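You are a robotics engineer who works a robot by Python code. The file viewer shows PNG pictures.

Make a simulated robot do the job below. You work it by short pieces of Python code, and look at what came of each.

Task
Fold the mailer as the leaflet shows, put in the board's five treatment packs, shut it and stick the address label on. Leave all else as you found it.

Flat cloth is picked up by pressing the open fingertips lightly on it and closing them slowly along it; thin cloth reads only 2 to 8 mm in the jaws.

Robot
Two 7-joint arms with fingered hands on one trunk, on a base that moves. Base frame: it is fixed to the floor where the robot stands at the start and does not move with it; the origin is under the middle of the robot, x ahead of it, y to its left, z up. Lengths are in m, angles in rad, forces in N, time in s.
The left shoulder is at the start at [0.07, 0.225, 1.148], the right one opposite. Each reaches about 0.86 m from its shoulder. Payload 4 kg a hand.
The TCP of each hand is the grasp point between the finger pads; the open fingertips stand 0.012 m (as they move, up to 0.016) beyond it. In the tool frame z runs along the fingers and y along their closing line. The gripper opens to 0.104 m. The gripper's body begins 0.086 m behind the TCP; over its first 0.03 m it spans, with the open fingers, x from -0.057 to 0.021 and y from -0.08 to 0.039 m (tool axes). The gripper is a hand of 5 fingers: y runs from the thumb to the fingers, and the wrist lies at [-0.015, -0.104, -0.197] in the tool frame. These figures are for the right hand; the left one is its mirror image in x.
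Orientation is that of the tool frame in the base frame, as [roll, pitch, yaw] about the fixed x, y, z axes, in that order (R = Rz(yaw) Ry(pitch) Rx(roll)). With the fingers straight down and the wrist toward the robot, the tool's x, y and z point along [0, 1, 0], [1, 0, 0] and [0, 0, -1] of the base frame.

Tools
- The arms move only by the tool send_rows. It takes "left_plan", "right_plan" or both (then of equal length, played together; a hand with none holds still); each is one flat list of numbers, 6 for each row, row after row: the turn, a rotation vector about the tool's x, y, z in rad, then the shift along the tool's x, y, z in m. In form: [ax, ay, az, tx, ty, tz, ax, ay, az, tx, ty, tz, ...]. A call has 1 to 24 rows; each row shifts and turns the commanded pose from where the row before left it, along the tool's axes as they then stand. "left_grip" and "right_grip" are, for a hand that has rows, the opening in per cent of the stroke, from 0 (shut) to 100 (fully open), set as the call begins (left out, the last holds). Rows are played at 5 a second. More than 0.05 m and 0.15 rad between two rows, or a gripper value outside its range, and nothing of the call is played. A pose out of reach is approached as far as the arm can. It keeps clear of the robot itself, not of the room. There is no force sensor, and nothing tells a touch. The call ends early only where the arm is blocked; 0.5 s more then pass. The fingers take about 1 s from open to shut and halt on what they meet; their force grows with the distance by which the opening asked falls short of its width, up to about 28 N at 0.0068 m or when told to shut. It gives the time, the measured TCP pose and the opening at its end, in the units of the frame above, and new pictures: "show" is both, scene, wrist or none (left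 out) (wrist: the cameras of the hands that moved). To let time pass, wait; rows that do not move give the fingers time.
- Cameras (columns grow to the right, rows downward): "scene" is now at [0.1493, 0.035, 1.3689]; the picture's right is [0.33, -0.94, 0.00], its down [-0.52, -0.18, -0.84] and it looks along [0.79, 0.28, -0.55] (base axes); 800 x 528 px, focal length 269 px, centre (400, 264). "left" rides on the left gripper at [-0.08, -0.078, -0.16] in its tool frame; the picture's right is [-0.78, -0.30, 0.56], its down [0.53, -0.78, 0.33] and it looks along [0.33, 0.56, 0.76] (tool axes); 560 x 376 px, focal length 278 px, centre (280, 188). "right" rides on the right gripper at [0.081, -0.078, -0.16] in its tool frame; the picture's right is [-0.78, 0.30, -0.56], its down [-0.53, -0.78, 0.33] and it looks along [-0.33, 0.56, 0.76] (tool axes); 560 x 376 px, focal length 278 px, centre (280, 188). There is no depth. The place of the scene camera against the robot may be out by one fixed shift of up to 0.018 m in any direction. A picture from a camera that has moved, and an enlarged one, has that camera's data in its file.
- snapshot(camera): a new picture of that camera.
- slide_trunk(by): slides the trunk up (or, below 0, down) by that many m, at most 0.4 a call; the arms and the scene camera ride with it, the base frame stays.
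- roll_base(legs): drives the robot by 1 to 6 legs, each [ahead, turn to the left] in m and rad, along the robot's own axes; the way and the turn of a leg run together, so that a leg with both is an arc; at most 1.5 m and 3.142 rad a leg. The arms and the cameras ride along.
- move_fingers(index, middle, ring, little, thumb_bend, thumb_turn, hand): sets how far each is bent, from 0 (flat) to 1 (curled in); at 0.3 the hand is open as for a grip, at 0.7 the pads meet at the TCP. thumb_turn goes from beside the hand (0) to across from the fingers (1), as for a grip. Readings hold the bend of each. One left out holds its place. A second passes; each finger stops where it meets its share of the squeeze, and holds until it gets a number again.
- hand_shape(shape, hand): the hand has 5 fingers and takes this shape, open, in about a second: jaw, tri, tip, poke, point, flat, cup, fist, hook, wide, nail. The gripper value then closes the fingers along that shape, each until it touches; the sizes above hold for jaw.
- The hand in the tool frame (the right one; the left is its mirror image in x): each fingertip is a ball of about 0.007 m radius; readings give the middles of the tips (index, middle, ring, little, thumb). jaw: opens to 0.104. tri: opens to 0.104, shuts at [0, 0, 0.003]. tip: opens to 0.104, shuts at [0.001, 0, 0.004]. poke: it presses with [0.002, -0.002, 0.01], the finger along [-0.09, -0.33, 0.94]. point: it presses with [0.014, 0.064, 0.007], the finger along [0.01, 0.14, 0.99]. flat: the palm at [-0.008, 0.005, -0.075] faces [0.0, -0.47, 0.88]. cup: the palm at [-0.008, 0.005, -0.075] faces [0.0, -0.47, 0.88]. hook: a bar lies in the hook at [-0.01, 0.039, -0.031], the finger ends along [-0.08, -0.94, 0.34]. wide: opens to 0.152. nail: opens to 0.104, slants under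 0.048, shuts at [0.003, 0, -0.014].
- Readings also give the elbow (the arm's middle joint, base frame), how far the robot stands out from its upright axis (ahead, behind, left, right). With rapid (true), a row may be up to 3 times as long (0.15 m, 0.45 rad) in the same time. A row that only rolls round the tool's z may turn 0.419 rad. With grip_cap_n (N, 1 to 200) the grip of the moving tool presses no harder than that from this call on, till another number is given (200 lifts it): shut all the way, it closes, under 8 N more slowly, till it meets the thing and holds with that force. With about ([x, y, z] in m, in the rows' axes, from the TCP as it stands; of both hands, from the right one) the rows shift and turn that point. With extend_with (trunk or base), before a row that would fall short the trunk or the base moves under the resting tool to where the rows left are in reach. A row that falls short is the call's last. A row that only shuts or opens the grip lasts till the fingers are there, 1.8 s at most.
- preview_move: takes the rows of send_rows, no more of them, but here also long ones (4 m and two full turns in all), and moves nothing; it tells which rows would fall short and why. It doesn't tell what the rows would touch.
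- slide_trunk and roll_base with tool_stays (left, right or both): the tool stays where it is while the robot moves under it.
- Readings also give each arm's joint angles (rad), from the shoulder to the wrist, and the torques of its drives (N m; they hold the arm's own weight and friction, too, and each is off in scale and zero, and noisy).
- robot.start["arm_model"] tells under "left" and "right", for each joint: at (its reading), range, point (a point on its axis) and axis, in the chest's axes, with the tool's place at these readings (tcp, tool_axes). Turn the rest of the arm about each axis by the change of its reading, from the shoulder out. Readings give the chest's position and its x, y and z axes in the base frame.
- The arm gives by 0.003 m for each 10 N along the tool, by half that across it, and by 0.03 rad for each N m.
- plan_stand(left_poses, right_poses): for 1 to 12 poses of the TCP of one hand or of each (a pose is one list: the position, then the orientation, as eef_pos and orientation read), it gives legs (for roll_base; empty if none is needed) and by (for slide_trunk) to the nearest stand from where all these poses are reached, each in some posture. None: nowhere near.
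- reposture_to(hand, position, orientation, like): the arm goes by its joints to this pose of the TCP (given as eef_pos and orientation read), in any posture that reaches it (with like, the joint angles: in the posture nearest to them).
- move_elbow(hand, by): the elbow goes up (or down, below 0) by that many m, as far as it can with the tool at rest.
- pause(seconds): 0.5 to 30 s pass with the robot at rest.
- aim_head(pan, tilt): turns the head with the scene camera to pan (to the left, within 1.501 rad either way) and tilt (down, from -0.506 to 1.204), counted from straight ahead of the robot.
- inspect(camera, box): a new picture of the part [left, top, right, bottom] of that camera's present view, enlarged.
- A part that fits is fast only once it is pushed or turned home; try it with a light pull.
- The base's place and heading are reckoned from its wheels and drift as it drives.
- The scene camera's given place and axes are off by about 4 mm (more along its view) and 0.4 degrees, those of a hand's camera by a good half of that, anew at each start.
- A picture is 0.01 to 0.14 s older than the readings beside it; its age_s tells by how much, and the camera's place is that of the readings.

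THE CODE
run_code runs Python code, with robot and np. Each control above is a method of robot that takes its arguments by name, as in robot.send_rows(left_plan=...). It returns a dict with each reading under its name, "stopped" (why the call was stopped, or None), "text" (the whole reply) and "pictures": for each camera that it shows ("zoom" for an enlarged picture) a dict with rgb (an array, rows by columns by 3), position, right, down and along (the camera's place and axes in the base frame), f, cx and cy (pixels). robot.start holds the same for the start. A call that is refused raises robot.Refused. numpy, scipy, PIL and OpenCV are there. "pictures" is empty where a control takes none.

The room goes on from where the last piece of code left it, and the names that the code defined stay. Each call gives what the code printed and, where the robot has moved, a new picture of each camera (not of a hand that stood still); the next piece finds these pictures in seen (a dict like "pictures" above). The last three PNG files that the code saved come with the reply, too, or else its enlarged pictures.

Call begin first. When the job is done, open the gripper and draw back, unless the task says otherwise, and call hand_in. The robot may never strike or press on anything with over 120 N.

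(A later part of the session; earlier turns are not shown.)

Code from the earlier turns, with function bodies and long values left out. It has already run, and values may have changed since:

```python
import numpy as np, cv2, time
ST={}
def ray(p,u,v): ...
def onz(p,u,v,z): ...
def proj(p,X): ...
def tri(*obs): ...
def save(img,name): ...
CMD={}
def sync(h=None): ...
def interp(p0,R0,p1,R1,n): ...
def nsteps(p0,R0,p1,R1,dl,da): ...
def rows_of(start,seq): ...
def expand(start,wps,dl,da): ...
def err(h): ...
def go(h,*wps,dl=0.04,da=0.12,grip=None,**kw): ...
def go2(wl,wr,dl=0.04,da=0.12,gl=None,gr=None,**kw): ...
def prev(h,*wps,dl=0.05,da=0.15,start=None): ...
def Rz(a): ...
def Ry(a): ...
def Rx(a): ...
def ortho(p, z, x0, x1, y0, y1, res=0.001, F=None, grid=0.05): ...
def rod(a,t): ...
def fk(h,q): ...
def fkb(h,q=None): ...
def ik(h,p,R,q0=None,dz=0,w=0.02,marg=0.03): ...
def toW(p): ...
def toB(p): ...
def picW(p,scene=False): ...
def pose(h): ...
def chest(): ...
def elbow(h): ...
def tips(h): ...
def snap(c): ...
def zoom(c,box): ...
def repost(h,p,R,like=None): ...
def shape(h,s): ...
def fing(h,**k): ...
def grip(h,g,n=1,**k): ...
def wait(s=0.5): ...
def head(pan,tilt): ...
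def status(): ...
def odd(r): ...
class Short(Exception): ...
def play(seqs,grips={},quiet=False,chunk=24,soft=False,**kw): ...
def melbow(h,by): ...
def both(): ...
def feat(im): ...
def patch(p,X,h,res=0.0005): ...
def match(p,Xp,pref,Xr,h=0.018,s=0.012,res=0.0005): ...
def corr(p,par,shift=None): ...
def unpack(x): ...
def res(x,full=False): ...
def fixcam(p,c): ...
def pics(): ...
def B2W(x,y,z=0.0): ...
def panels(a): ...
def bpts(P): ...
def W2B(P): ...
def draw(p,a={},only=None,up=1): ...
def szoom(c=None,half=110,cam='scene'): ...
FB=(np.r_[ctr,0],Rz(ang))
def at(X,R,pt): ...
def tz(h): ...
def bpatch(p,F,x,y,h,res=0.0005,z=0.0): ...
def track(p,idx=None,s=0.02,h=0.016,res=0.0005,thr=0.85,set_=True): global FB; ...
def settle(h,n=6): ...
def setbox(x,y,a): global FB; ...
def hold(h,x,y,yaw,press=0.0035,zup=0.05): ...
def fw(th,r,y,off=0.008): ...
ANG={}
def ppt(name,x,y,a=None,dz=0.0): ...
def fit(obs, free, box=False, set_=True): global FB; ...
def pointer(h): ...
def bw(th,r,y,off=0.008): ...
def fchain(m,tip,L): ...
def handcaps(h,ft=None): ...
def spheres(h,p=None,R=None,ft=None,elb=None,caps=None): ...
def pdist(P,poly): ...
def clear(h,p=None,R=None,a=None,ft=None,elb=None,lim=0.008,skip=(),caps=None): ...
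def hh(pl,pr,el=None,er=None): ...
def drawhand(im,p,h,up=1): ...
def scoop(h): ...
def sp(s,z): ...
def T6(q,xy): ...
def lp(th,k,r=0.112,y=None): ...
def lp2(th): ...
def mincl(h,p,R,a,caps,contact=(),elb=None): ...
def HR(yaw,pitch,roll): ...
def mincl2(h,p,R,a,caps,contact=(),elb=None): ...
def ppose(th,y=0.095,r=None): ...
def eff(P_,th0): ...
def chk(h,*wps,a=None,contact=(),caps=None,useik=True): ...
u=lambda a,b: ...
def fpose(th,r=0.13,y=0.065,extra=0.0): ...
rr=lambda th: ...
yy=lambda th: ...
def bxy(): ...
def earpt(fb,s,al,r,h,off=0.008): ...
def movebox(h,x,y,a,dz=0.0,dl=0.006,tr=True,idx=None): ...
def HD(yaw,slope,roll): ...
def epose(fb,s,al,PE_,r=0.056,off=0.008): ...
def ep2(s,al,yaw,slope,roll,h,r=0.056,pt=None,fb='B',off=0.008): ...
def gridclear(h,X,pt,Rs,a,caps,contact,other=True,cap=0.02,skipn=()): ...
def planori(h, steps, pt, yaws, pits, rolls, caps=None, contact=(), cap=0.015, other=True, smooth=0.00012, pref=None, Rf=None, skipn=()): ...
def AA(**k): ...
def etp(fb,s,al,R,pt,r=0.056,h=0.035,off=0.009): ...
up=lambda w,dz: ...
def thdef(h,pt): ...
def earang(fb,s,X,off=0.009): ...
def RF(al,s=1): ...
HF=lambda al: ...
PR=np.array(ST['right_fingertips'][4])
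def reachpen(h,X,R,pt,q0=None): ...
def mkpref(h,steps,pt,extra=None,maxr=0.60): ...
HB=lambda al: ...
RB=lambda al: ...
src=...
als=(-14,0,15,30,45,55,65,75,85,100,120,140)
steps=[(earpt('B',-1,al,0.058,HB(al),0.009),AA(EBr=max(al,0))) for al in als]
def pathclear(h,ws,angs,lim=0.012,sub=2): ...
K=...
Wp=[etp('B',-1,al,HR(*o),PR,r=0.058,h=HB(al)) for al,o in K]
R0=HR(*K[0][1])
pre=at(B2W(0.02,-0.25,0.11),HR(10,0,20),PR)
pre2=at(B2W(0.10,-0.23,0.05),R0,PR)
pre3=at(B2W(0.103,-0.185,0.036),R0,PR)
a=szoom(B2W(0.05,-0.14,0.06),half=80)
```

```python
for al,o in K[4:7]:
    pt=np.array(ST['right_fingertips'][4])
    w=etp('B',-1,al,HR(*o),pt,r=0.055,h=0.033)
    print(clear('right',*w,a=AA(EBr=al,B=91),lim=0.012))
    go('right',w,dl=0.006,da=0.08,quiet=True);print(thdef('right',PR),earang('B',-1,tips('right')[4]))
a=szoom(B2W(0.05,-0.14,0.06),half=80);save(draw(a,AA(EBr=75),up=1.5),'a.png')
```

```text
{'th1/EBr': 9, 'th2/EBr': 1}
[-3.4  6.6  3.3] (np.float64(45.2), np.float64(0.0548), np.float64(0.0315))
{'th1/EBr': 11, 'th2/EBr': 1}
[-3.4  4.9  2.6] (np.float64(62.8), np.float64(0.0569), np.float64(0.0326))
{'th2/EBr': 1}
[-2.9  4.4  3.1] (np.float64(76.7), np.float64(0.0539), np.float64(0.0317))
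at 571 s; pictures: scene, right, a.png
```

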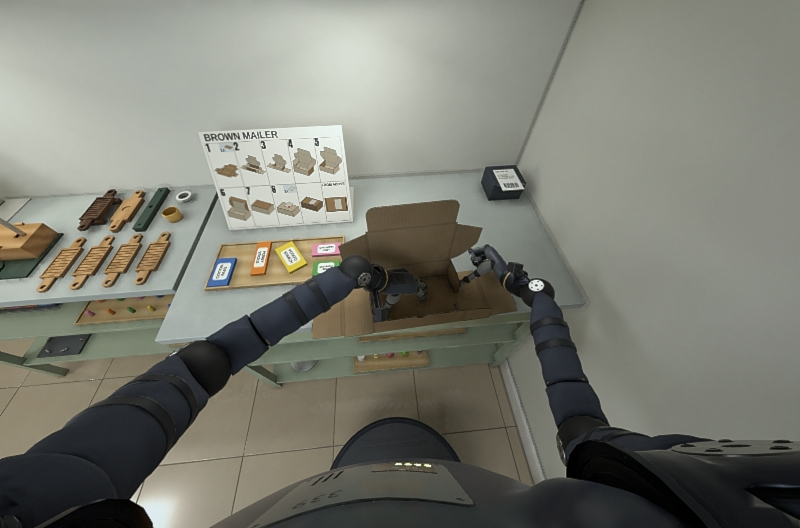

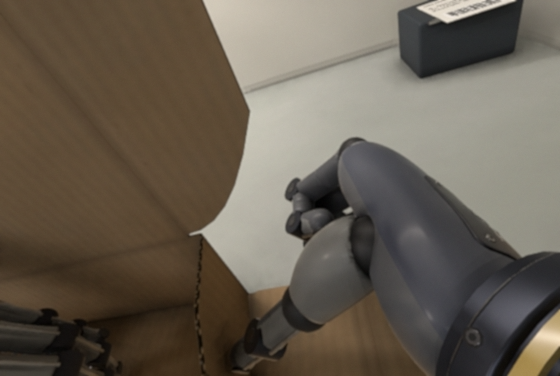

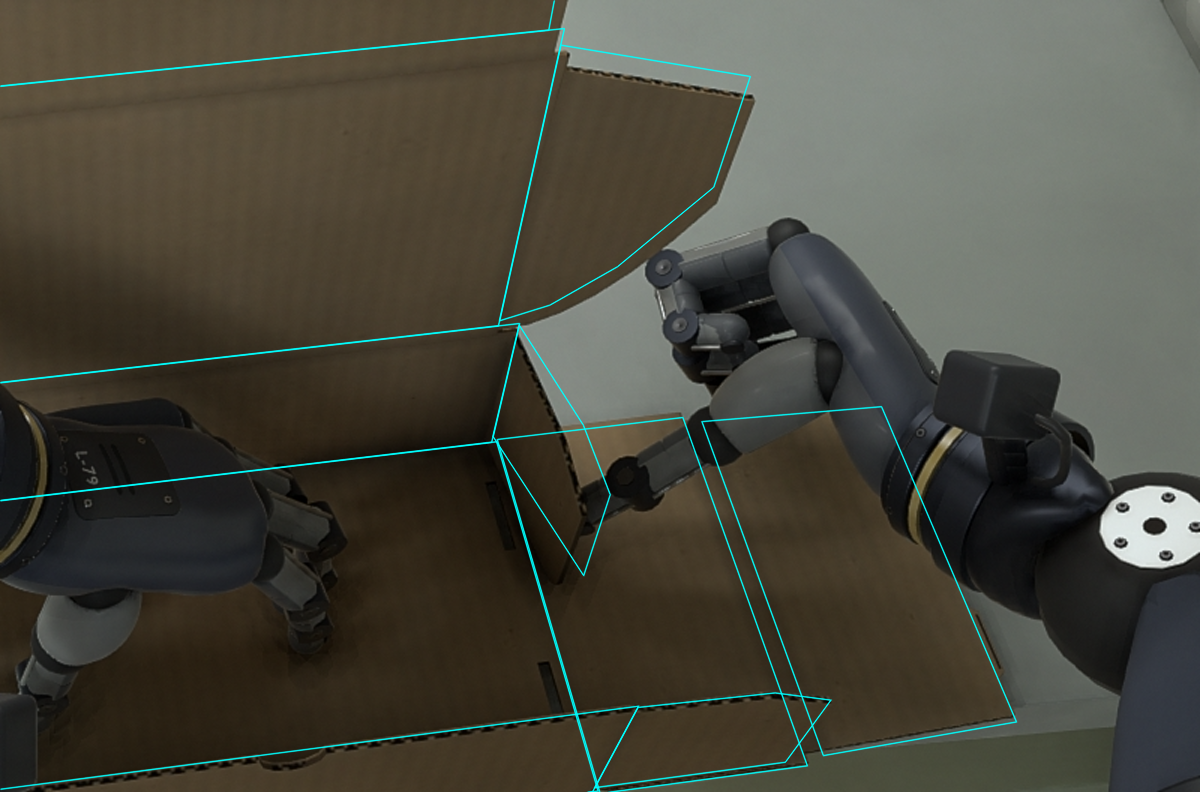

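```python
ANG['B']=91
pt=np.array(ST['right_fingertips'][4])
K2=[(76,(-20,8,58)),(84,(0,0,52)),(90,(20,0,48)),(94,(40,8,42)),(97,(55,25,28)),(100,(65,42,10)),(104,(70,55,-5)),(115,(72,58,-10)),(130,(75,60,-12))]
Wp=[etp('B',-1,al,HR(*o),pt,r=0.055,h=0.034) for al,o in K2]
pathclear('right',Wp,[AA(EBr=al) for al,o in K2],lim=0.016)
```

```text
0 0  {'th1/EBr': 15, 'th2/EBr': 1} 
1 0  {'th1/EBr': 16, 'th2/EBr': 1} 
1 1  {'th2/EBr': 1} 
2 0  {'th1/EBr': 15, 'th2/EBr': 1, 'then/Wr': 15} 
2 1  {'idx2/B': 8, 'idx3/B': 9, 'mid2/B': 14, 'mid3/B': 15, 'idx2/L': 15, 'idx3/L': 16, 'idx2/EBr': 8, 'idx3/EBr': 9, 'mid2/EBr': 14, 'mid3/EBr': 15, 'th1/EBr': 13, 'th2/EBr': 1, 'idx2/Wr': 13, 'idx3/Wr': 14, 'then/Wr': 3} 
3 0  {'idx1/B': 15, 'idx2/B': 0, 'idx3/B': 1, 'mid2/B': 4, 'mid3/B': 5, 'idx1/L': 16, 'idx2/L': 1, 'idx3/L': 2, 'mid2/L': 15, 'idx2/EBr': 1, 'idx3/EBr': 2, 'mid2/EBr': 4, 'mid3/EBr': 5, 'th1/EBr': 12, 'th2/EBr': 2, 'idx2/Wr': 3, 'idx3/Wr': 4, 'mid3/Wr': 16, 'palm/Wr': 7, 'then/Wr': -10, 'cuff/Wr': 13} 
3 1  {'idx1/B': 7, 'idx2/B': -5, 'idx3/B': -4, 'mid1/B': 15, 'mid2/B': 0, 'mid3/B': 1, 'rng2/B': 8, 'rng3/B': 9, 'then/B': 11, 'idx1/L': 7, 'idx2/L': -6, 'idx3/L': -5, 'mid2/L': 5, 'mid3/L': 5, 'then/L': 13, 'idx2/EBr': 10, 'idx3/EBr': 10, 'mid2/EBr': 5, 'mid3/EBr': 6, 'rng2/EBr': 8, 'rng3/EBr': 9, 'then/EBr': 9, 'th1/EBr': 9, 'th2/EBr': 1, 'idx2/Wr': 2, 'idx3/Wr': 1, 'mid2/Wr': 8, 'mid3/Wr': 7, 'palm/Wr': 1, 'then/Wr': -18, 'cuff/Wr': 0} 
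4 0  {'idx1/B': 5, 'idx2/B': 5, 'idx3/B': 9, 'mid1/B': 4, 'mid2/B': -7, 'mid3/B': -6, 'rng1/B': 12, 'rng2/B': 1, 'rng3/B': 2, 'lit2/B': 12, 'lit3/B': 13, 'idx1/L': -8, 'idx2/L': -7, 'idx3/L': -2, 'mid1/L': 4, 'mid2/L': -7, 'mid3/L': -7, 'rng1/L': 13, 'rng2/L': 3, 'rng3/L': 4, 'lit2/L': 15, 'lit3/L': 16, 'palm/L': -1, 'then/L': 10, 'mid2/EBr': 8, 'mid3/EBr': 7, 'rng2/EBr': 1, 'rng3/EBr': 2, 'lit2/EBr': 12, 'lit3/EBr': 13, 'then/EBr': 11, 'th1/EBr': 9, 'th2/EBr': 2, 'idx2/Wr': 9, 'idx3/Wr': 1, 'mid2/Wr': 0, 'mid3/Wr': -4, 'rng2/Wr': 4, 'rng3/Wr': 5, 'lit2/Wr': 14, 'lit3/Wr': 15, 'palm/Wr': -15, 'then/Wr': -18, 'cuff/Wr': -5} 
4 1  {'mid1/B': 7, 'mid2/B': 7, 'mid3/B': 9, 'rng1/B': 7, 'rng2/B': 0, 'rng3/B': 1, 'lit2/B': 8, 'lit3/B': 9, 'idx1/L': -8, 'idx2/L': 5, 'idx3/L': 12, 'mid1/L': -9, 'mid2/L': -8, 'mid3/L': 1, 'rng1/L': 2, 'rng2/L': -7, 'rng3/L': -6, 'lit1/L': 15, 'lit2/L': 5, 'lit3/L': 6, 'palm/L': -14, 'then/L': 10, 'mid2/EBr': 15, 'rng2/EBr': 5, 'rng3/EBr': 6, 'lit2/EBr': 10, 'lit3/EBr': 11, 'then/EBr': 14, 'th1/EBr': 9, 'th2/EBr': 1, 'idx3/Wr': 14, 'mid2/Wr': 9, 'mid3/Wr': 1, 'rng1/Wr': 15, 'rng2/Wr': -6, 'rng3/Wr': -5, 'lit2/Wr': 4, 'lit3/Wr': 5, 'palm/Wr': -16, 'then/Wr': -5, 'cuff/Wr': -4} 
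5 0  {'rng1/B': 14, 'rng2/B': 13, 'rng3/B': 14, 'lit2/B': 14, 'lit3/B': 15, 'idx1/L': 12, 'mid1/L': -7, 'mid2/L': 4, 'mid3/L': 15, 'rng1/L': -8, 'rng2/L': -7, 'rng3/L': 3, 'lit1/L': 2, 'lit2/L': -4, 'lit3/L': -1, 'palm/L': -12, 'rng2/EBr': 12, 'rng3/EBr': 13, 'lit2/EBr': 15, 'th1/EBr': 11, 'th2/EBr': 1, 'mid1/Wr': 13, 'mid3/Wr': 15, 'rng1/Wr': 7, 'rng2/Wr': 1, 'rng3/Wr': 2, 'lit1/Wr': 5, 'lit2/Wr': -8, 'lit3/Wr': -7, 'palm/Wr': -16, 'then/Wr': 15, 'cuff/Wr': 16} 
5 1  {'mid1/L': 14, 'rng1/L': -1, 'rng2/L': 5, 'rng3/L': 15, 'lit1/L': -8, 'lit2/L': -5, 'lit3/L': 8, 'palm/L': -5, 'th1/EBr': 12, 'th2/EBr': 1, 'rng1/Wr': 2, 'rng2/Wr': 11, 'rng3/Wr': 15, 'lit1/Wr': -9, 'lit2/Wr': -3, 'lit3/Wr': 5, 'palm/Wr': -11} 
6 0  {'rng1/L': 13, 'rng2/L': 14, 'lit1/L': 4, 'lit2/L': 5, 'palm/L': 12, 'th1/EBr': 14, 'th2/EBr': 1, 'rng1/Wr': 14, 'lit1/Wr': 4, 'lit2/Wr': 5, 'lit3/Wr': 15, 'palm/Wr': 4} 
6 1  {'th1/EBr': 15, 'th2/EBr': 1, 'lit1/Wr': 15} 
7 0  {'th1/EBr': 16, 'th2/EBr': 1} 
7 1  {'th2/EBr': 1} 
8 0  {'th2/EBr': 1} 
8 1  {'th2/EBr': 1} (36, 'mid2', 'th2')
at 571 s; pictures: none, as the robot has not moved
```

```python
Rk=HR(-20,8,58)
ws=[etp('B',-1,al,Rk,pt,r=0.055,h=0.034) for al in (84,92)]
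print(clear('right',*ws[-1],a=AA(EBr=99),lim=0.016))
go('right',*ws,dl=0.006,quiet=True);print(thdef('right',PR),earang('B',-1,tips('right')[4]))
go('right',etp('B',-1,70,Rk,pt,r=0.055,h=0.034),at(B2W(0.01,-0.20,0.05),Rk,pt),at(B2W(-0.01,-0.22,0.10),Rk,pt),dl=0.02)
a=szoom(B2W(0.03,-0.12,0.05),half=80);save(draw(a,AA(EBr=62),up=1.5),'a.png')
ANG['EBr']=62
pt=np.array(ST['right_fingertips'][4])
als=(42,55,65,80,100,120,135)
steps=[(earpt('B',-1,al,0.055,0.035,0.009),AA(EBr=max(al,55))) for al in als]
Wp=planori('right',steps,pt,range(40,121,10),range(50,81,10),range(-50,21,10),contact=('EBr',),pref=mkpref('right',steps,pt,maxr=0.6),smooth=0.0001)
```

```text
{'th2/EBr': 8}
[-2.9  4.4  3.1] (np.float64(92.5), np.float64(0.0566), np.float64(0.0324))
right at [ 0.5375 -0.3029  0.9159] err mm [-1.2  2.4 -0.8] rot [-0.001 -0.004 -0.002] w 0.0704 elb [ 0.07 -0.35  0.99]
[ 90.  70. -40.] 15.0  [ 0.26  0.15  0.46  0.96  1.94 -1.63 -2.12] [ 0.16 -0.26  0.97]
[ 90.  70. -30.] 11.7 th1/EBr [ 0.32  0.2   0.4   0.87  1.93 -1.73 -2.04] [ 0.18 -0.27  0.98]
[ 90.  70. -30.] 14.7 th1/EBr [ 0.29  0.18  0.4   0.93  1.93 -1.72 -2.03] [ 0.17 -0.27  0.98]
[ 90.  70. -30.] 15.0  [ 0.25  0.15  0.4   0.99  1.92 -1.7  -2.01] [ 0.16 -0.26  0.97]
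[ 90.  70. -30.] 15.0  [ 0.22  0.11  0.39  1.05  1.91 -1.67 -2.01] [ 0.15 -0.24  0.97]
[ 90.  70. -30.] 15.0  [ 0.21  0.08  0.37  1.07  1.89 -1.64 -2.01] [ 0.15 -0.23  0.97]
[ 90.  70. -30.] 15.0  [ 0.23  0.06  0.36  1.07  1.88 -1.62 -2.02] [ 0.15 -0.23  0.97]
at 574 s; pictures: scene, right, a.png
```

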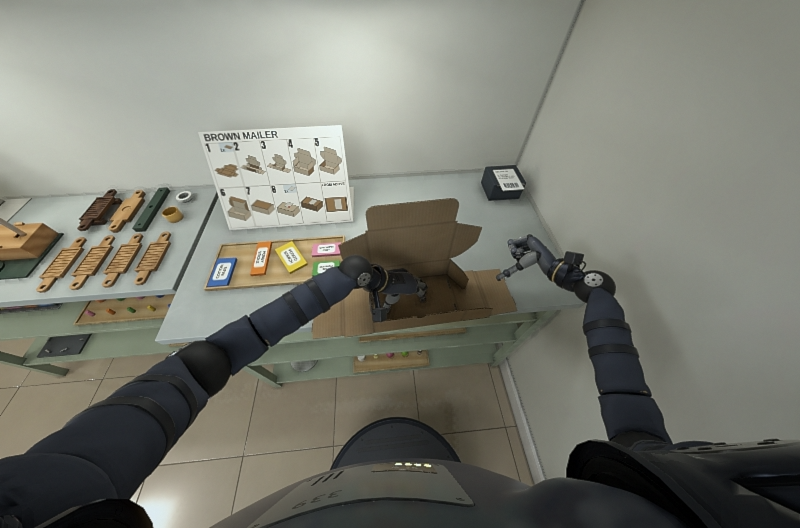

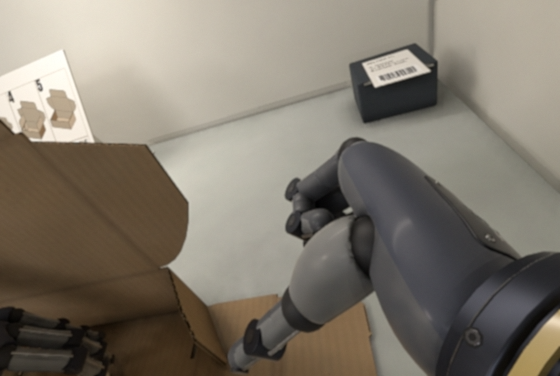

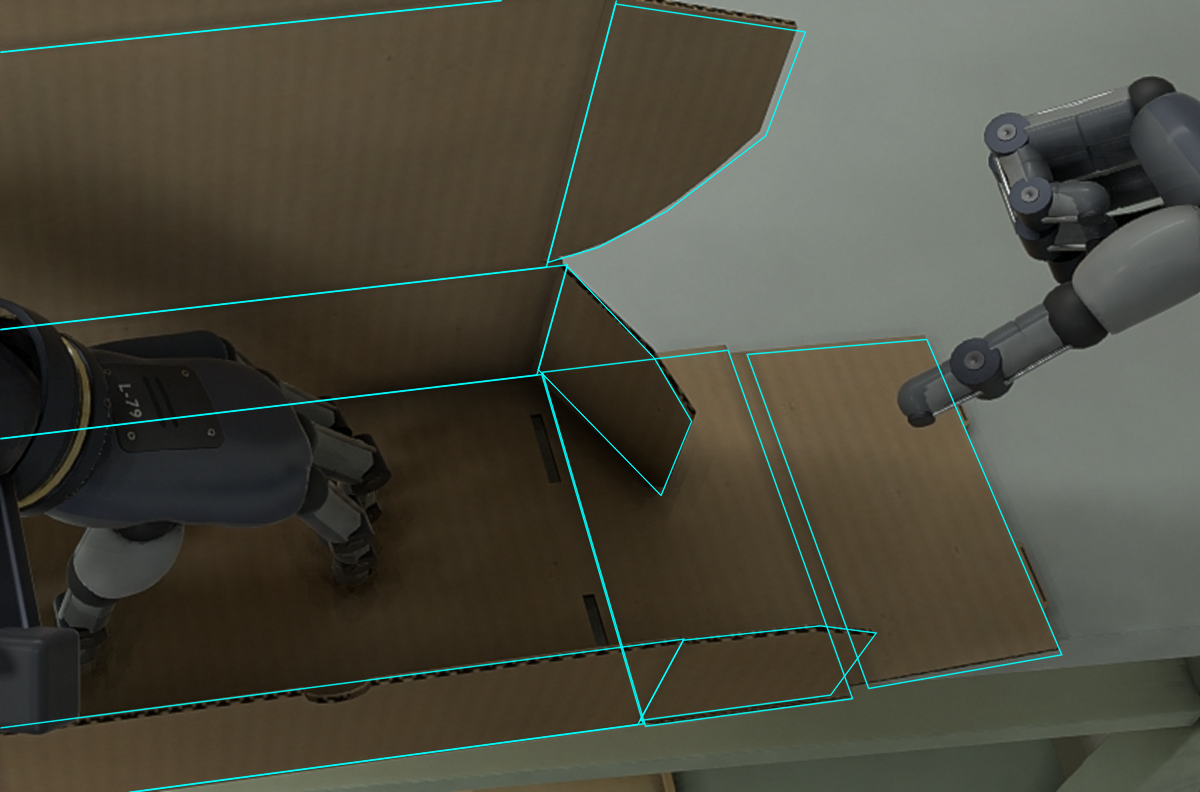

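```python
ANG['B']=90
RB=lambda al:HR(np.interp(al,[60,135],[90,85]),np.interp(al,[60,135],[68,63]),np.interp(al,[45,70,135],[-35,-30,-20]))
w0=etp('B',-1,45,RB(45),pt,r=0.055,h=0.035)
pre=at(B2W(-0.01,-0.22,0.12),HR(40,45,10),pt);pre2=at(B2W(0.015,-0.20,0.085),RB(45),pt);pre3=at(B2W(0.025,-0.18,0.045),RB(45),pt)
als=(52,60,70,80,90,100,110,120,127,132)
pathclear('right',[etp('B',-1,al,RB(al),pt,r=0.055,h=0.035) for al in als[::3]],[AA(EBr=max(al,62)) for al in als[::3]],lim=0.014,sub=1)
if chk('right',pre,pre2,pre3,w0)>0.008:
    go('right',pre,pre2,dl=0.03,quiet=True);go('right',pre3,w0,dl=0.012)
    for aa in (als[:4],als[4:7]):
        pt=np.array(ST['right_fingertips'][4])
        go('right',*[etp('B',-1,al,RB(al),pt,r=0.055,h=0.035) for al in aa],dl=0.007,quiet=True);print(thdef('right',PR),earang('B',-1,tips('right')[4]))
    a=szoom(B2W(0.03,-0.12,0.05),half=80);save(draw(a,AA(EBr=110),up=1.5),'a.png')
```

```text
0 0  {'th2/EBr': 10} 
1 0  {'th1/EBr': 13, 'th2/EBr': 1} 
2 0  {'th2/EBr': 1} 
3 0  {'th2/EBr': 1} (34, 'mid2', 'th2')
chk right min clear 16.7 mm th2/EBr step 24 / 25 ik 0.000 elb y -0.35 z 0.98 q [ 0.27  0.23  0.32  0.94  2.02 -1.62 -2.1 ]
right at [ 0.5168 -0.1937  0.9018] err mm [-1.   1.9 -0.5] rot [-0.003 -0.007 -0.003] w 0.0704 elb [ 0.16 -0.28  0.98]
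[-3.   4.3  1.9] (np.float64(80.5), np.float64(0.0554), np.float64(0.0344))
[-3.   4.3  1.9] (np.float64(110.4), np.float64(0.0565), np.float64(0.033))
at 583 s; pictures: scene, right, a.png
```

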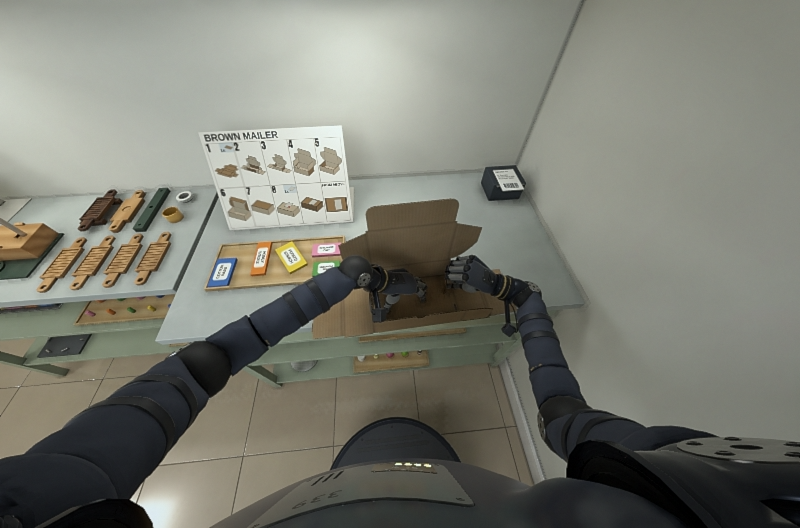

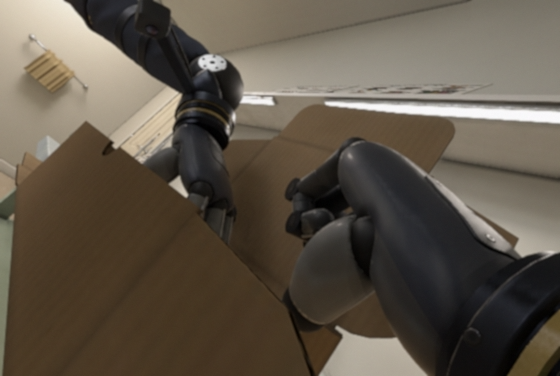

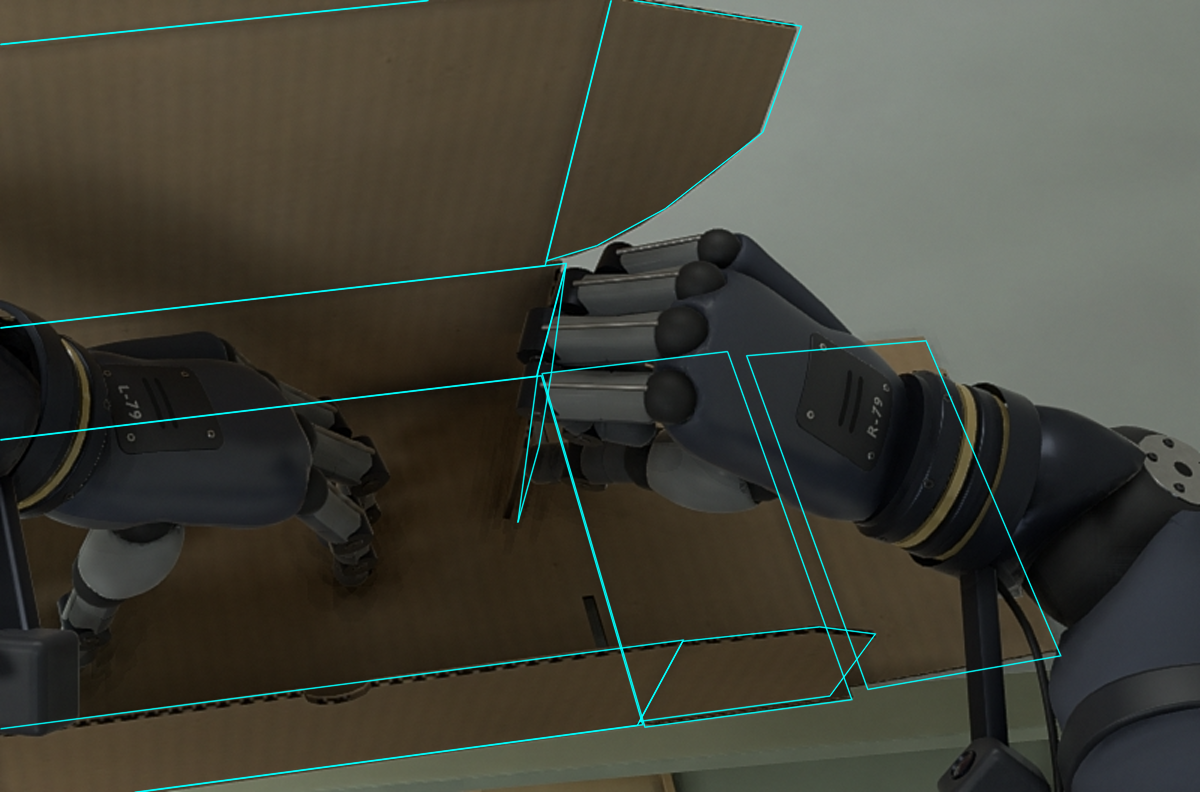

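```python
pt=np.array(ST['right_fingertips'][4])
go('right',*[etp('B',-1,al,RB(al),pt,r=0.055,h=0.035) for al in (120,128,135)],dl=0.006,quiet=True);print(thdef('right',PR),earang('B',-1,tips('right')[4]))
go('right',*[etp('B',-1,al,RB(al),pt,r=0.055,h=0.035) for al in (120,100,85,70)],dl=0.012,quiet=True)
p,R=CMD['right'];ANG['EBr']=90
w=(p+FB[1]@np.array([-0.01,-0.04,0.07]),R);chk('right',w);go('right',w,dl=0.03)
a=szoom(B2W(0.03,-0.12,0.05),half=80);save(draw(a,ANG,up=1.5),'a.png')
als=(-14,0,25,50,75,100,120,135)
Wp=[etp('F',-1,al,RF(al,-1),pt,h=HF(al)) for al in als]
pathclear('right',Wp,[AA(EFr=max(al,0)) for al in als],lim=0.014,sub=1)
q=None
for w_ in Wp:
    q,e1,e2,pts=ik('right',*w_,q);print(np.round(q,2),np.round(pts[3],2))
```

```text
[-3.   4.3  1.9] (np.float64(133.7), np.float64(0.0576), np.float64(0.0343))
chk right min clear 24.3 mm th2/EBr step 0 / 7 ik 0.000 elb y -0.31 z 0.98 q [ 0.16  0.34  0.27  1.25  2.14 -1.54 -1.85]
right at [ 0.4911 -0.2167  0.9702] err mm [-2.1  0.4 -1.4] rot [-0.005 -0.007 -0.   ] w 0.0705 elb [ 0.13 -0.32  0.98]
0 0  {'th2/EFr': 13} 
1 0  {'th1/EFr': 10, 'th2/EFr': 0} 
2 0  {'th2/EFr': 0} 
3 0  {'th2/EFr': 0} 
4 0  {'th2/EFr': 0} 
5 0  {'th2/EFr': 1} 
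6 0  {'th2/EFr': 1} 
7 0  {'th1/EFr': 14, 'th2/EFr': 1} 
[-0.26  0.24  0.35  1.6   2.01 -1.27 -1.74] [-0.01 -0.28  0.97]
[-0.22  0.25  0.34  1.56  2.01 -1.27 -1.74] [ 0.01 -0.29  0.97]
[-0.15  0.25  0.31  1.51  1.99 -1.25 -1.74] [ 0.03 -0.29  0.97]
[-0.06  0.27  0.26  1.43  1.98 -1.3  -1.75] [ 0.06 -0.29  0.97]
[ 0.08  0.31  0.16  1.3   1.97 -1.45 -1.76] [ 0.1  -0.3   0.97]
[ 0.28  0.33  0.01  1.09  1.96 -1.72 -1.79] [ 0.16 -0.31  0.99]
[ 0.42  0.31 -0.1   0.92  1.92 -1.91 -1.85] [ 0.2  -0.3   1.01]
[ 0.39  0.3  -0.11  0.96  1.92 -1.9  -1.85] [ 0.2 -0.3  1. ]
at 588 s; pictures: scene, right, a.png
```

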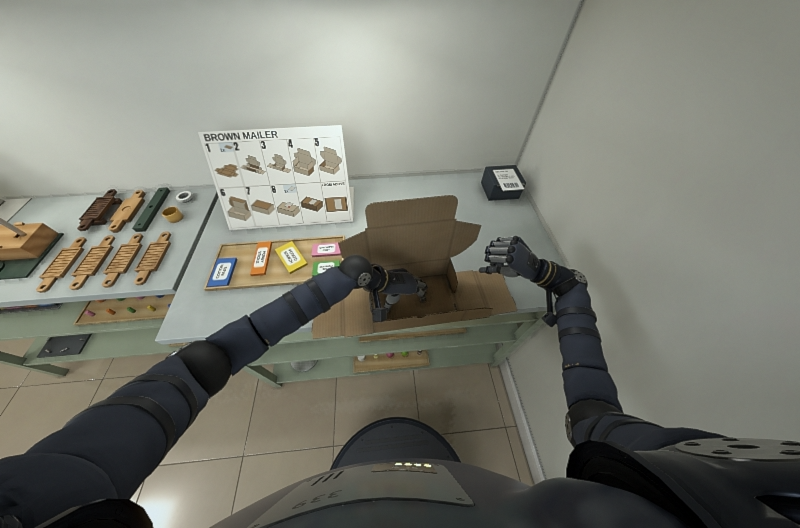

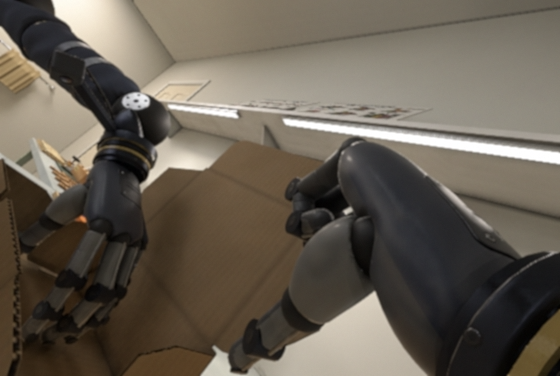

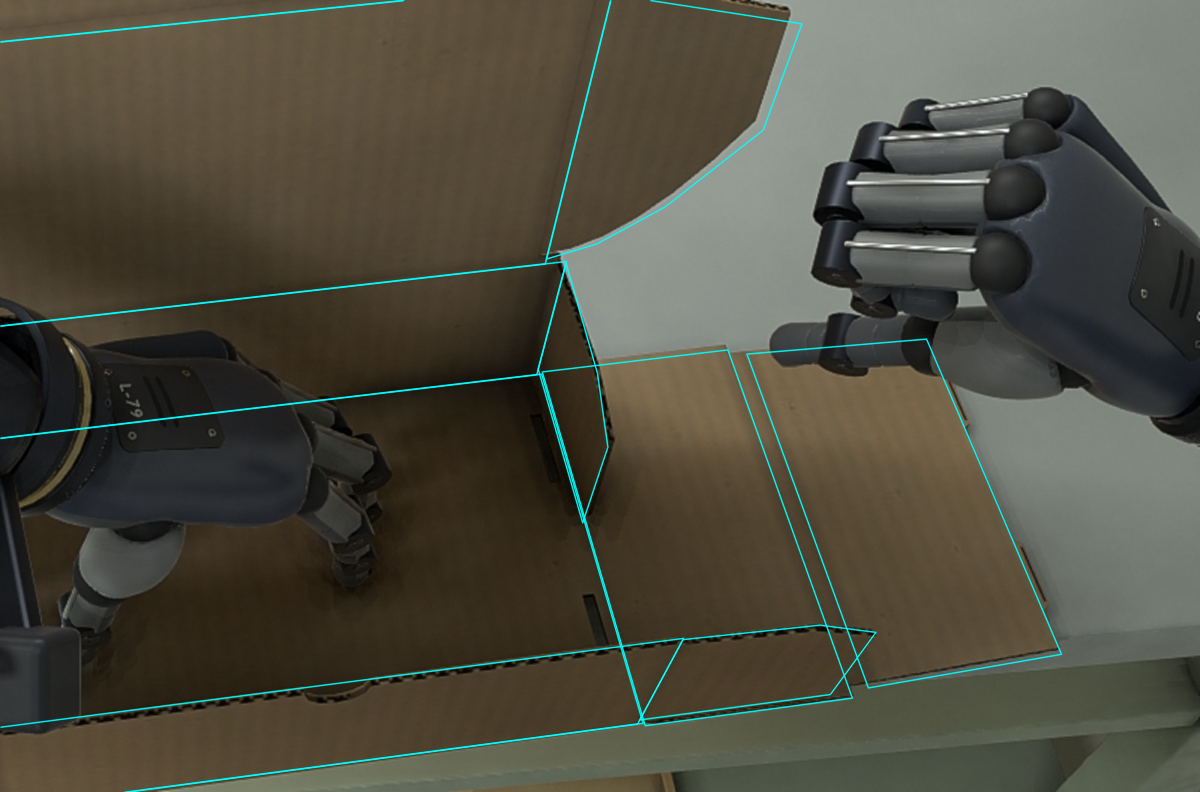

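```python
ANG['B']=88.5
def RF(al,s=-1): return HR(s*np.interp(al,[0,40,75,100,120,140],[-40,-45,-62,-80,-90,-92]),np.interp(al,[0,140],[58,60]),s*np.interp(al,[0,140],[0,8]))
pt=np.array(ST['right_fingertips'][4])
w0=etp('F',-1,-14,RF(0),pt,h=0.033)
pre=at(B2W(-0.105,-0.215,0.11),RF(0),pt); pre2=at(B2W(-0.108,-0.19,0.05),RF(0),pt)
pathclear('right',[etp('F',-1,al,RF(al),pt,h=HF(al)) for al in (100,120,137)],[AA(EFr=al) for al in (100,120,137)],lim=0.014,sub=1)
if chk('right',pre,pre2,w0)>0.008:
    go('right',pre,pre2,dl=0.03,quiet=True); go('right',w0,dl=0.012)
    for als in ((-6,2,10,20),(30,40,50),(58,66,75)):
        pt=np.array(ST['right_fingertips'][4])
        go('right',*[etp('F',-1,al,RF(al),pt,h=HF(al)) for al in als],dl=0.007,quiet=True); print(thdef('right',PR),earang('F',-1,tips('right')[4]))
    a=szoom(B2W(0.0,-0.12,0.04),half=90);save(draw(a,AA(EFr=75),up=1.5),'a.png')
```

```text
0 0  {'th2/EFr': 1} 
1 0  {'th2/EFr': 2} 
2 0  {'th1/EFr': 10, 'th2/EFr': 2} 
chk right min clear 12.8 mm th2/EFr step 17 / 18 ik 0.000 elb y -0.32 z 0.97 q [-0.32  0.14  0.4   1.68  1.98 -1.14 -1.76]
right at [ 0.4075 -0.2073  0.8913] err mm [-1.3  1.9 -2.3] rot [ 0.001 -0.005  0.   ] w 0.0705 elb [-0.03 -0.27  0.98]
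[-1.   4.1  2.2] (np.float64(18.8), np.float64(0.0546), np.float64(0.0302))
[-1.9  3.9  2.9] (np.float64(50.6), np.float64(0.0549), np.float64(0.0314))
[-2.   3.3  2.8] (np.float64(75.3), np.float64(0.0543), np.float64(0.0362))
at 597 s; pictures: scene, right, a.png
```

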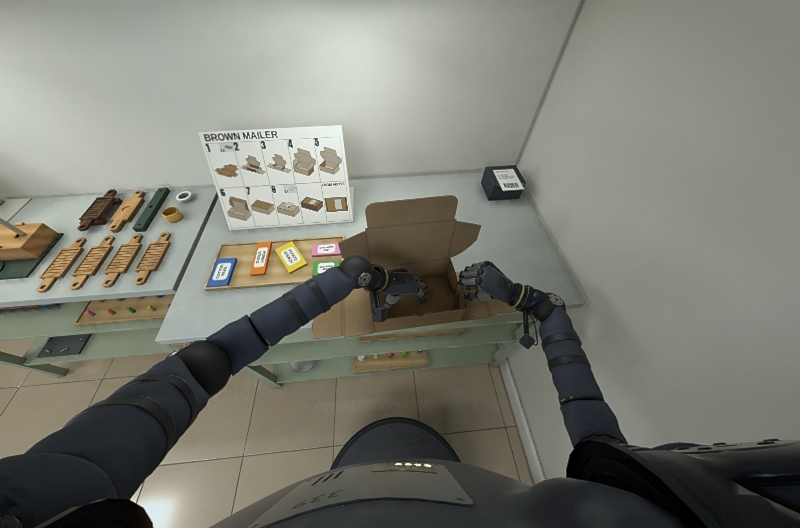

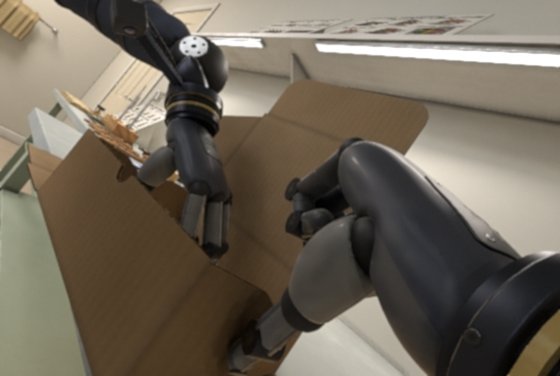

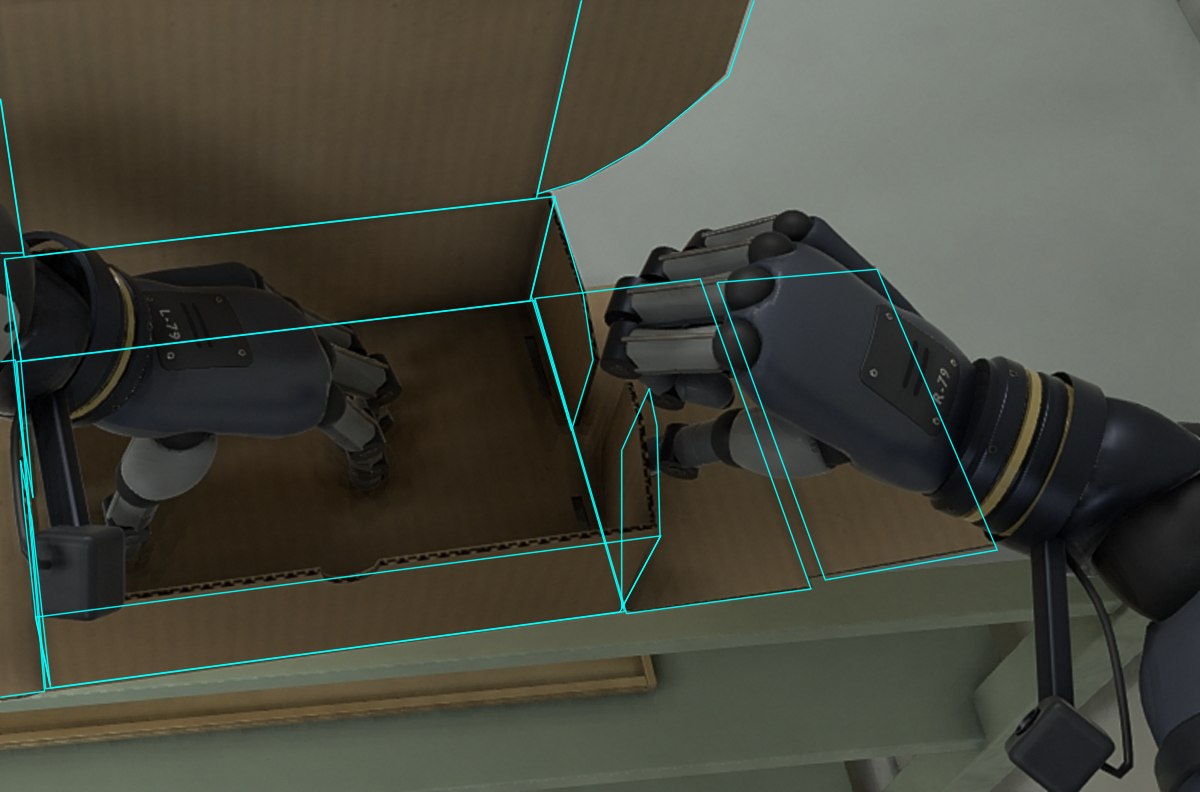

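```python
for als in ((82,90,100),(108,116,124),(130,134)):
    pt=np.array(ST['right_fingertips'][4])
    go('right',*[etp('F',-1,al,RF(al),pt,h=HF(al)) for al in als],dl=0.007,da=0.08,quiet=True); print(thdef('right',PR),earang('F',-1,tips('right')[4]))
a=szoom(B2W(0.0,-0.12,0.04),half=90);save(draw(a,AA(EFr=135),up=1.5),'b.png')
go('right',*[etp('F',-1,al,RF(al),pt,h=0.036) for al in (120,105,90,72)],dl=0.012,quiet=True)
p,R=CMD['right'];ANG['EFr']=90
w=(p+FB[1]@np.array([0.0,-0.05,0.06]),R);chk('right',w);go('right',w,dl=0.03)
a=szoom(B2W(0.0,-0.06,0.04),half=110);save(draw(a,ANG,up=1.5),'a.png')
```

```text
[-2.   3.3  2.8] (np.float64(101.8), np.float64(0.0562), np.float64(0.0381))
[-2.6  4.4  2.6] (np.float64(126.5), np.float64(0.0586), np.float64(0.0381))
[-2.6  4.4  2.6] (np.float64(135.6), np.float64(0.0563), np.float64(0.0359))
chk right min clear 24.3 mm th2/EFr step 0 / 7 ik 0.000 elb y -0.35 z 0.98 q [-0.03  0.45  0.21  1.5   2.13 -1.26 -1.65]
right at [ 0.4674 -0.2219  0.9567] err mm [-2.4  1.2 -1.7] rot [-0.006 -0.007  0.003] w 0.0703 elb [ 0.07 -0.34  0.99]
at 604 s; pictures: scene, right, b.png, a.png
```

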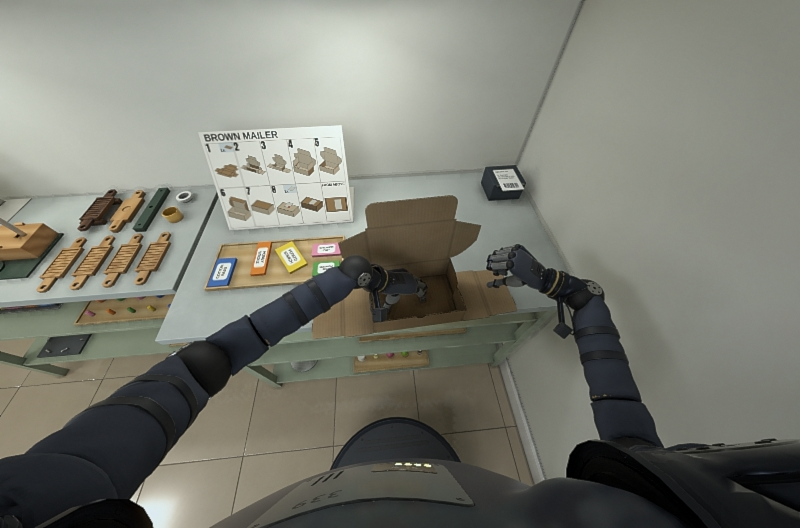

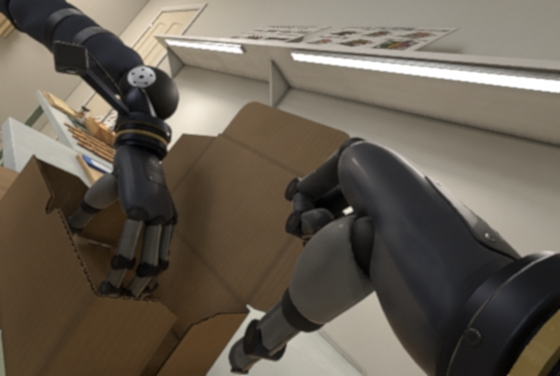

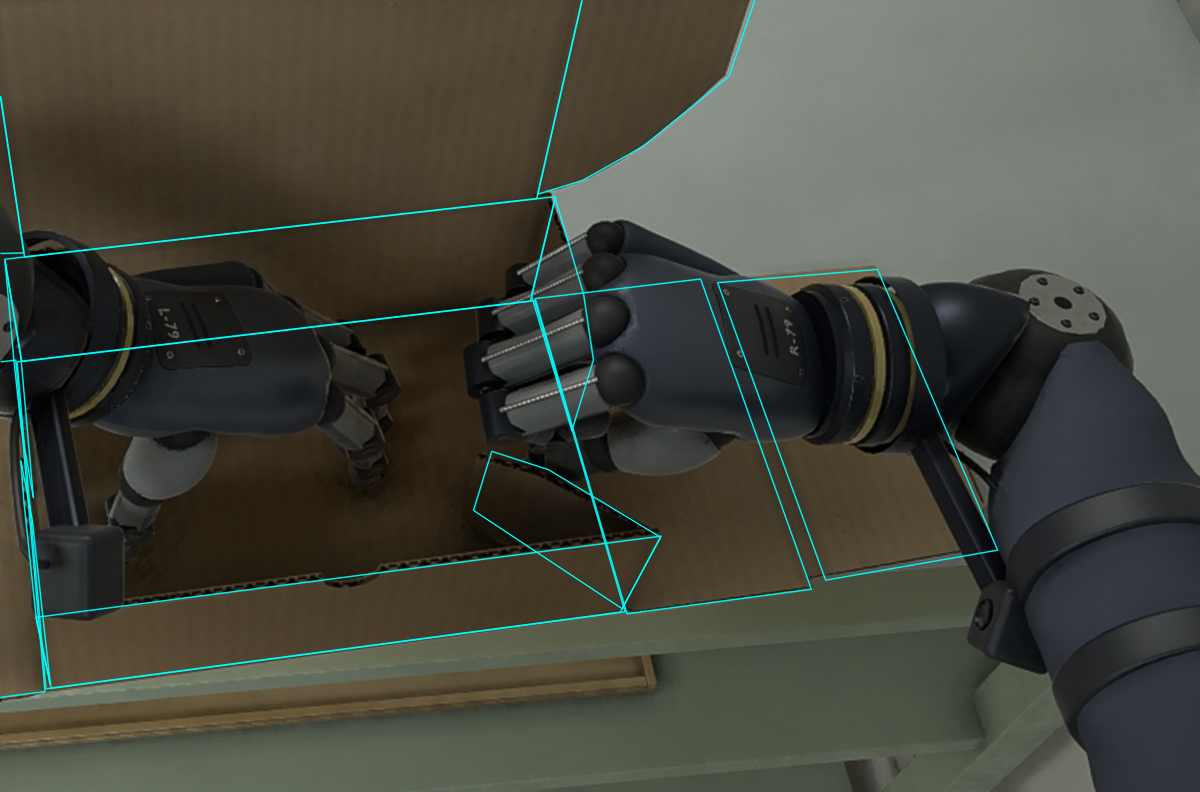

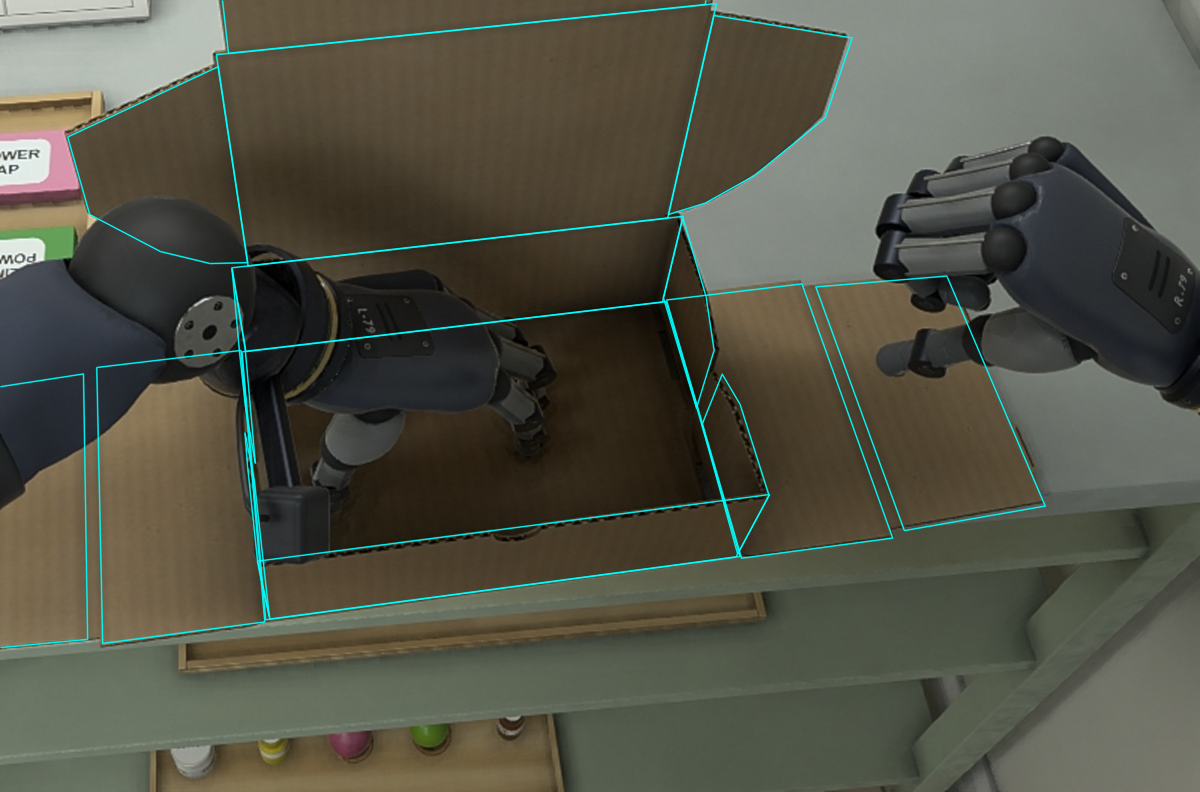

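```python
ANG['EFr']=92;ANG['F']=87.5
src='''
def spt(s,S,r,x,off=0.0095):
    t=np.radians(S);return B2W(x,s*(0.1165+r*np.cos(t)+off*np.sin(t)),-0.001+r*np.sin(t)-off*np.cos(t))
def sang(s,X,off=0.0095):
    b=W2B(X);d=np.array([b[1]*s-0.1165,b[2]+0.001]);rr=np.linalg.norm(d)
    return 'S %.1f r %.4f x %.4f'%(np.degrees(np.arctan2(d[1],d[0])+np.arcsin(off/rr)),np.sqrt(rr*rr-off*off),b[0])
'''
exec(src);open('h13.py','w').write(src)
pt=np.array(ST['right_fingertips'][4]);print(pt)
SS=[(-8,-0.073),(0,-0.073),(10,-0.073),(18,-0.072),(26,-0.062),(38,-0.055),(52,-0.05),(66,-0.045),(80,-0.04),(90,-0.04)]
steps=[(spt(-1,S,0.066,x),AA(Sr=max(S,0))) for S,x in SS]
print(steps[0][0],B2W(-0.076,-0.18,0))
Wp=planori('right',steps,pt,range(0,101,10),range(20,101,10),range(-60,61,15),contact=('Sr','table'),pref=mkpref('right',steps,pt,maxr=0.6),smooth=0.00008,cap=0.012)
pathclear('right',Wp,[s[1] for s in steps],lim=0.01,sub=1)
```

```text
[-0.0041 -0.0694 -0.0023]
[ 0.4072 -0.2521  0.7846] [ 0.4042 -0.2517  0.8042]
[10. 90.  0.] 12.0  [-0.13 -0.13  0.63  1.08  2.47 -1.53 -2.52] [ 0.03 -0.17  0.96]
[10. 90.  0.] 12.0  [-0.15 -0.14  0.63  1.13  2.47 -1.5  -2.49] [ 0.03 -0.17  0.96]
[10. 90.  0.] 12.0  [-0.17 -0.15  0.63  1.2   2.47 -1.47 -2.46] [ 0.02 -0.16  0.96]
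[10. 90.  0.] 12.0  [-0.18 -0.16  0.63  1.25  2.46 -1.44 -2.45] [ 0.02 -0.16  0.96]
[ 20. 100.   0.] 11.5 th1/Sr [-0.06 -0.04  0.6   1.01  2.53 -1.71 -2.39] [ 0.05 -0.2   0.96]
[ 30. 100.   0.] 10.6 th1/Sr [-0.03  0.03  0.54  0.99  2.51 -1.74 -2.27] [ 0.07 -0.22  0.96]
[ 20. 100.   0.] 8.0 th1/Sr [-0.09 -0.1   0.58  1.16  2.51 -1.61 -2.36] [ 0.05 -0.18  0.96]
[ 20. 100.   0.] 5.4 mid1/Ir [-0.1  -0.13  0.57  1.23  2.49 -1.57 -2.35] [ 0.04 -0.17  0.96]
[ 30. 100.  15.] 12.0  [ 0.02  0.07  0.43  1.05  2.46 -1.76 -2.13] [ 0.08 -0.23  0.96]
[ 30. 100.  15.] 5.3 th2/EFr [ 0.01  0.05  0.43  1.09  2.45 -1.74 -2.13] [ 0.08 -0.23  0.96]
0 0  {'th2/table': 6} 
1 0  {'th2/Sr': 2, 'th2/table': 6} 
2 0  {'th2/Sr': 2, 'th2/table': 6} 
3 0  {'th2/Sr': 2} 
4 0  {'th1/Sr': 7, 'th2/Sr': 2} 
5 0  {'th1/Sr': 8, 'th2/Sr': 2} 
6 0  {'th1/Sr': 6, 'th2/Sr': 2, 'rng1/Ir': 9} 
7 0  {'th1/Sr': 7, 'th2/Sr': 2, 'mid1/Ir': 5, 'mid2/Ir': 6, 'mid3/Ir': 10} 
8 0  {'th2/Sr': 2} 
9 0  {'th2/EFr': 5, 'th2/Sr': 2}
at 604 s; pictures: none, as the robot has not moved
```

```python
SS=[(-8,-0.073),(0,-0.073),(10,-0.073),(18,-0.072),(26,-0.066),(38,-0.064),(52,-0.062),(66,-0.06),(80,-0.055),(90,-0.05)]
steps=[(spt(-1,S,0.066,x),AA(Sr=max(S,0))) for S,x in SS]
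Wp=planori('right',steps,pt,range(20,81,10),range(50,101,10),range(-15,76,10),contact=('Sr','table'),pref=mkpref('right',steps,pt,lambda i,q:0.00005*abs(q[1]-75),maxr=0.6),smooth=0.00006,cap=0.014,skipn=('EFr',))
pathclear('right',Wp,[s[1] for s in steps],lim=0.012,sub=1)
```

```text
[ 20.  80. -15.] 14.0  [-0.21 -0.22  0.63  1.3   2.36 -1.28 -2.51] [ 0.01 -0.14  0.96]
[ 20.  80. -15.] 12.3 th2/Ir [-0.22 -0.22  0.63  1.35  2.36 -1.26 -2.49] [ 0.   -0.14  0.97]
[ 20.  80. -15.] 12.3 th2/Ir [-0.24 -0.23  0.62  1.41  2.35 -1.23 -2.46] [-0.   -0.14  0.97]
[ 20.  90. -15.] 12.6 th2/Ir [-0.18 -0.22  0.66  1.28  2.47 -1.42 -2.5 ] [ 0.02 -0.14  0.96]
[ 20. 100.  -5.] 12.5 th2/Ir [-0.09 -0.1   0.63  1.06  2.54 -1.67 -2.43] [ 0.05 -0.18  0.96]
[ 20. 100.  -5.] 12.8 th2/Ir [-0.11 -0.12  0.62  1.14  2.53 -1.63 -2.41] [ 0.04 -0.17  0.96]
[ 20. 100.   5.] 12.9 th2/Ir [-0.1  -0.06  0.57  1.15  2.51 -1.66 -2.3 ] [ 0.04 -0.19  0.96]
[ 20. 100.   5.] 12.9 th2/Ir [-0.12 -0.09  0.55  1.22  2.49 -1.62 -2.3 ] [ 0.04 -0.18  0.96]
[ 20. 100.   5.] 12.9 th2/Ir [-0.13 -0.12  0.54  1.27  2.48 -1.59 -2.3 ] [ 0.03 -0.17  0.96]
[20. 90. 15.] 12.8 th2/Ir [-0.16 -0.04  0.46  1.39  2.36 -1.45 -2.12] [ 0.03 -0.19  0.96]
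0 0  {'th2/Sr': 10, 'th2/table': 6} 
1 0  {'th1/Sr': 9, 'th2/Sr': 1, 'th2/table': 6} 
2 0  {'th1/Sr': 9, 'th2/Sr': 1, 'th2/table': 6} 
3 0  {'th1/Sr': 10, 'th2/Sr': 2, 'th2/table': 10} 
4 0  {'th1/Sr': 8, 'th2/Sr': 2} 
5 0  {'th1/Sr': 8, 'th2/Sr': 2} 
6 0  {'th1/Sr': 9, 'th2/Sr': 2} 
7 0  {'th1/Sr': 9, 'th2/Sr': 2} 
8 0  {'th1/Sr': 8, 'th2/Sr': 2} 
9 0  {'th2/EFr': 5, 'th1/Sr': 11, 'th2/Sr': 2}
at 604 s; pictures: none, as the robot has not moved
```

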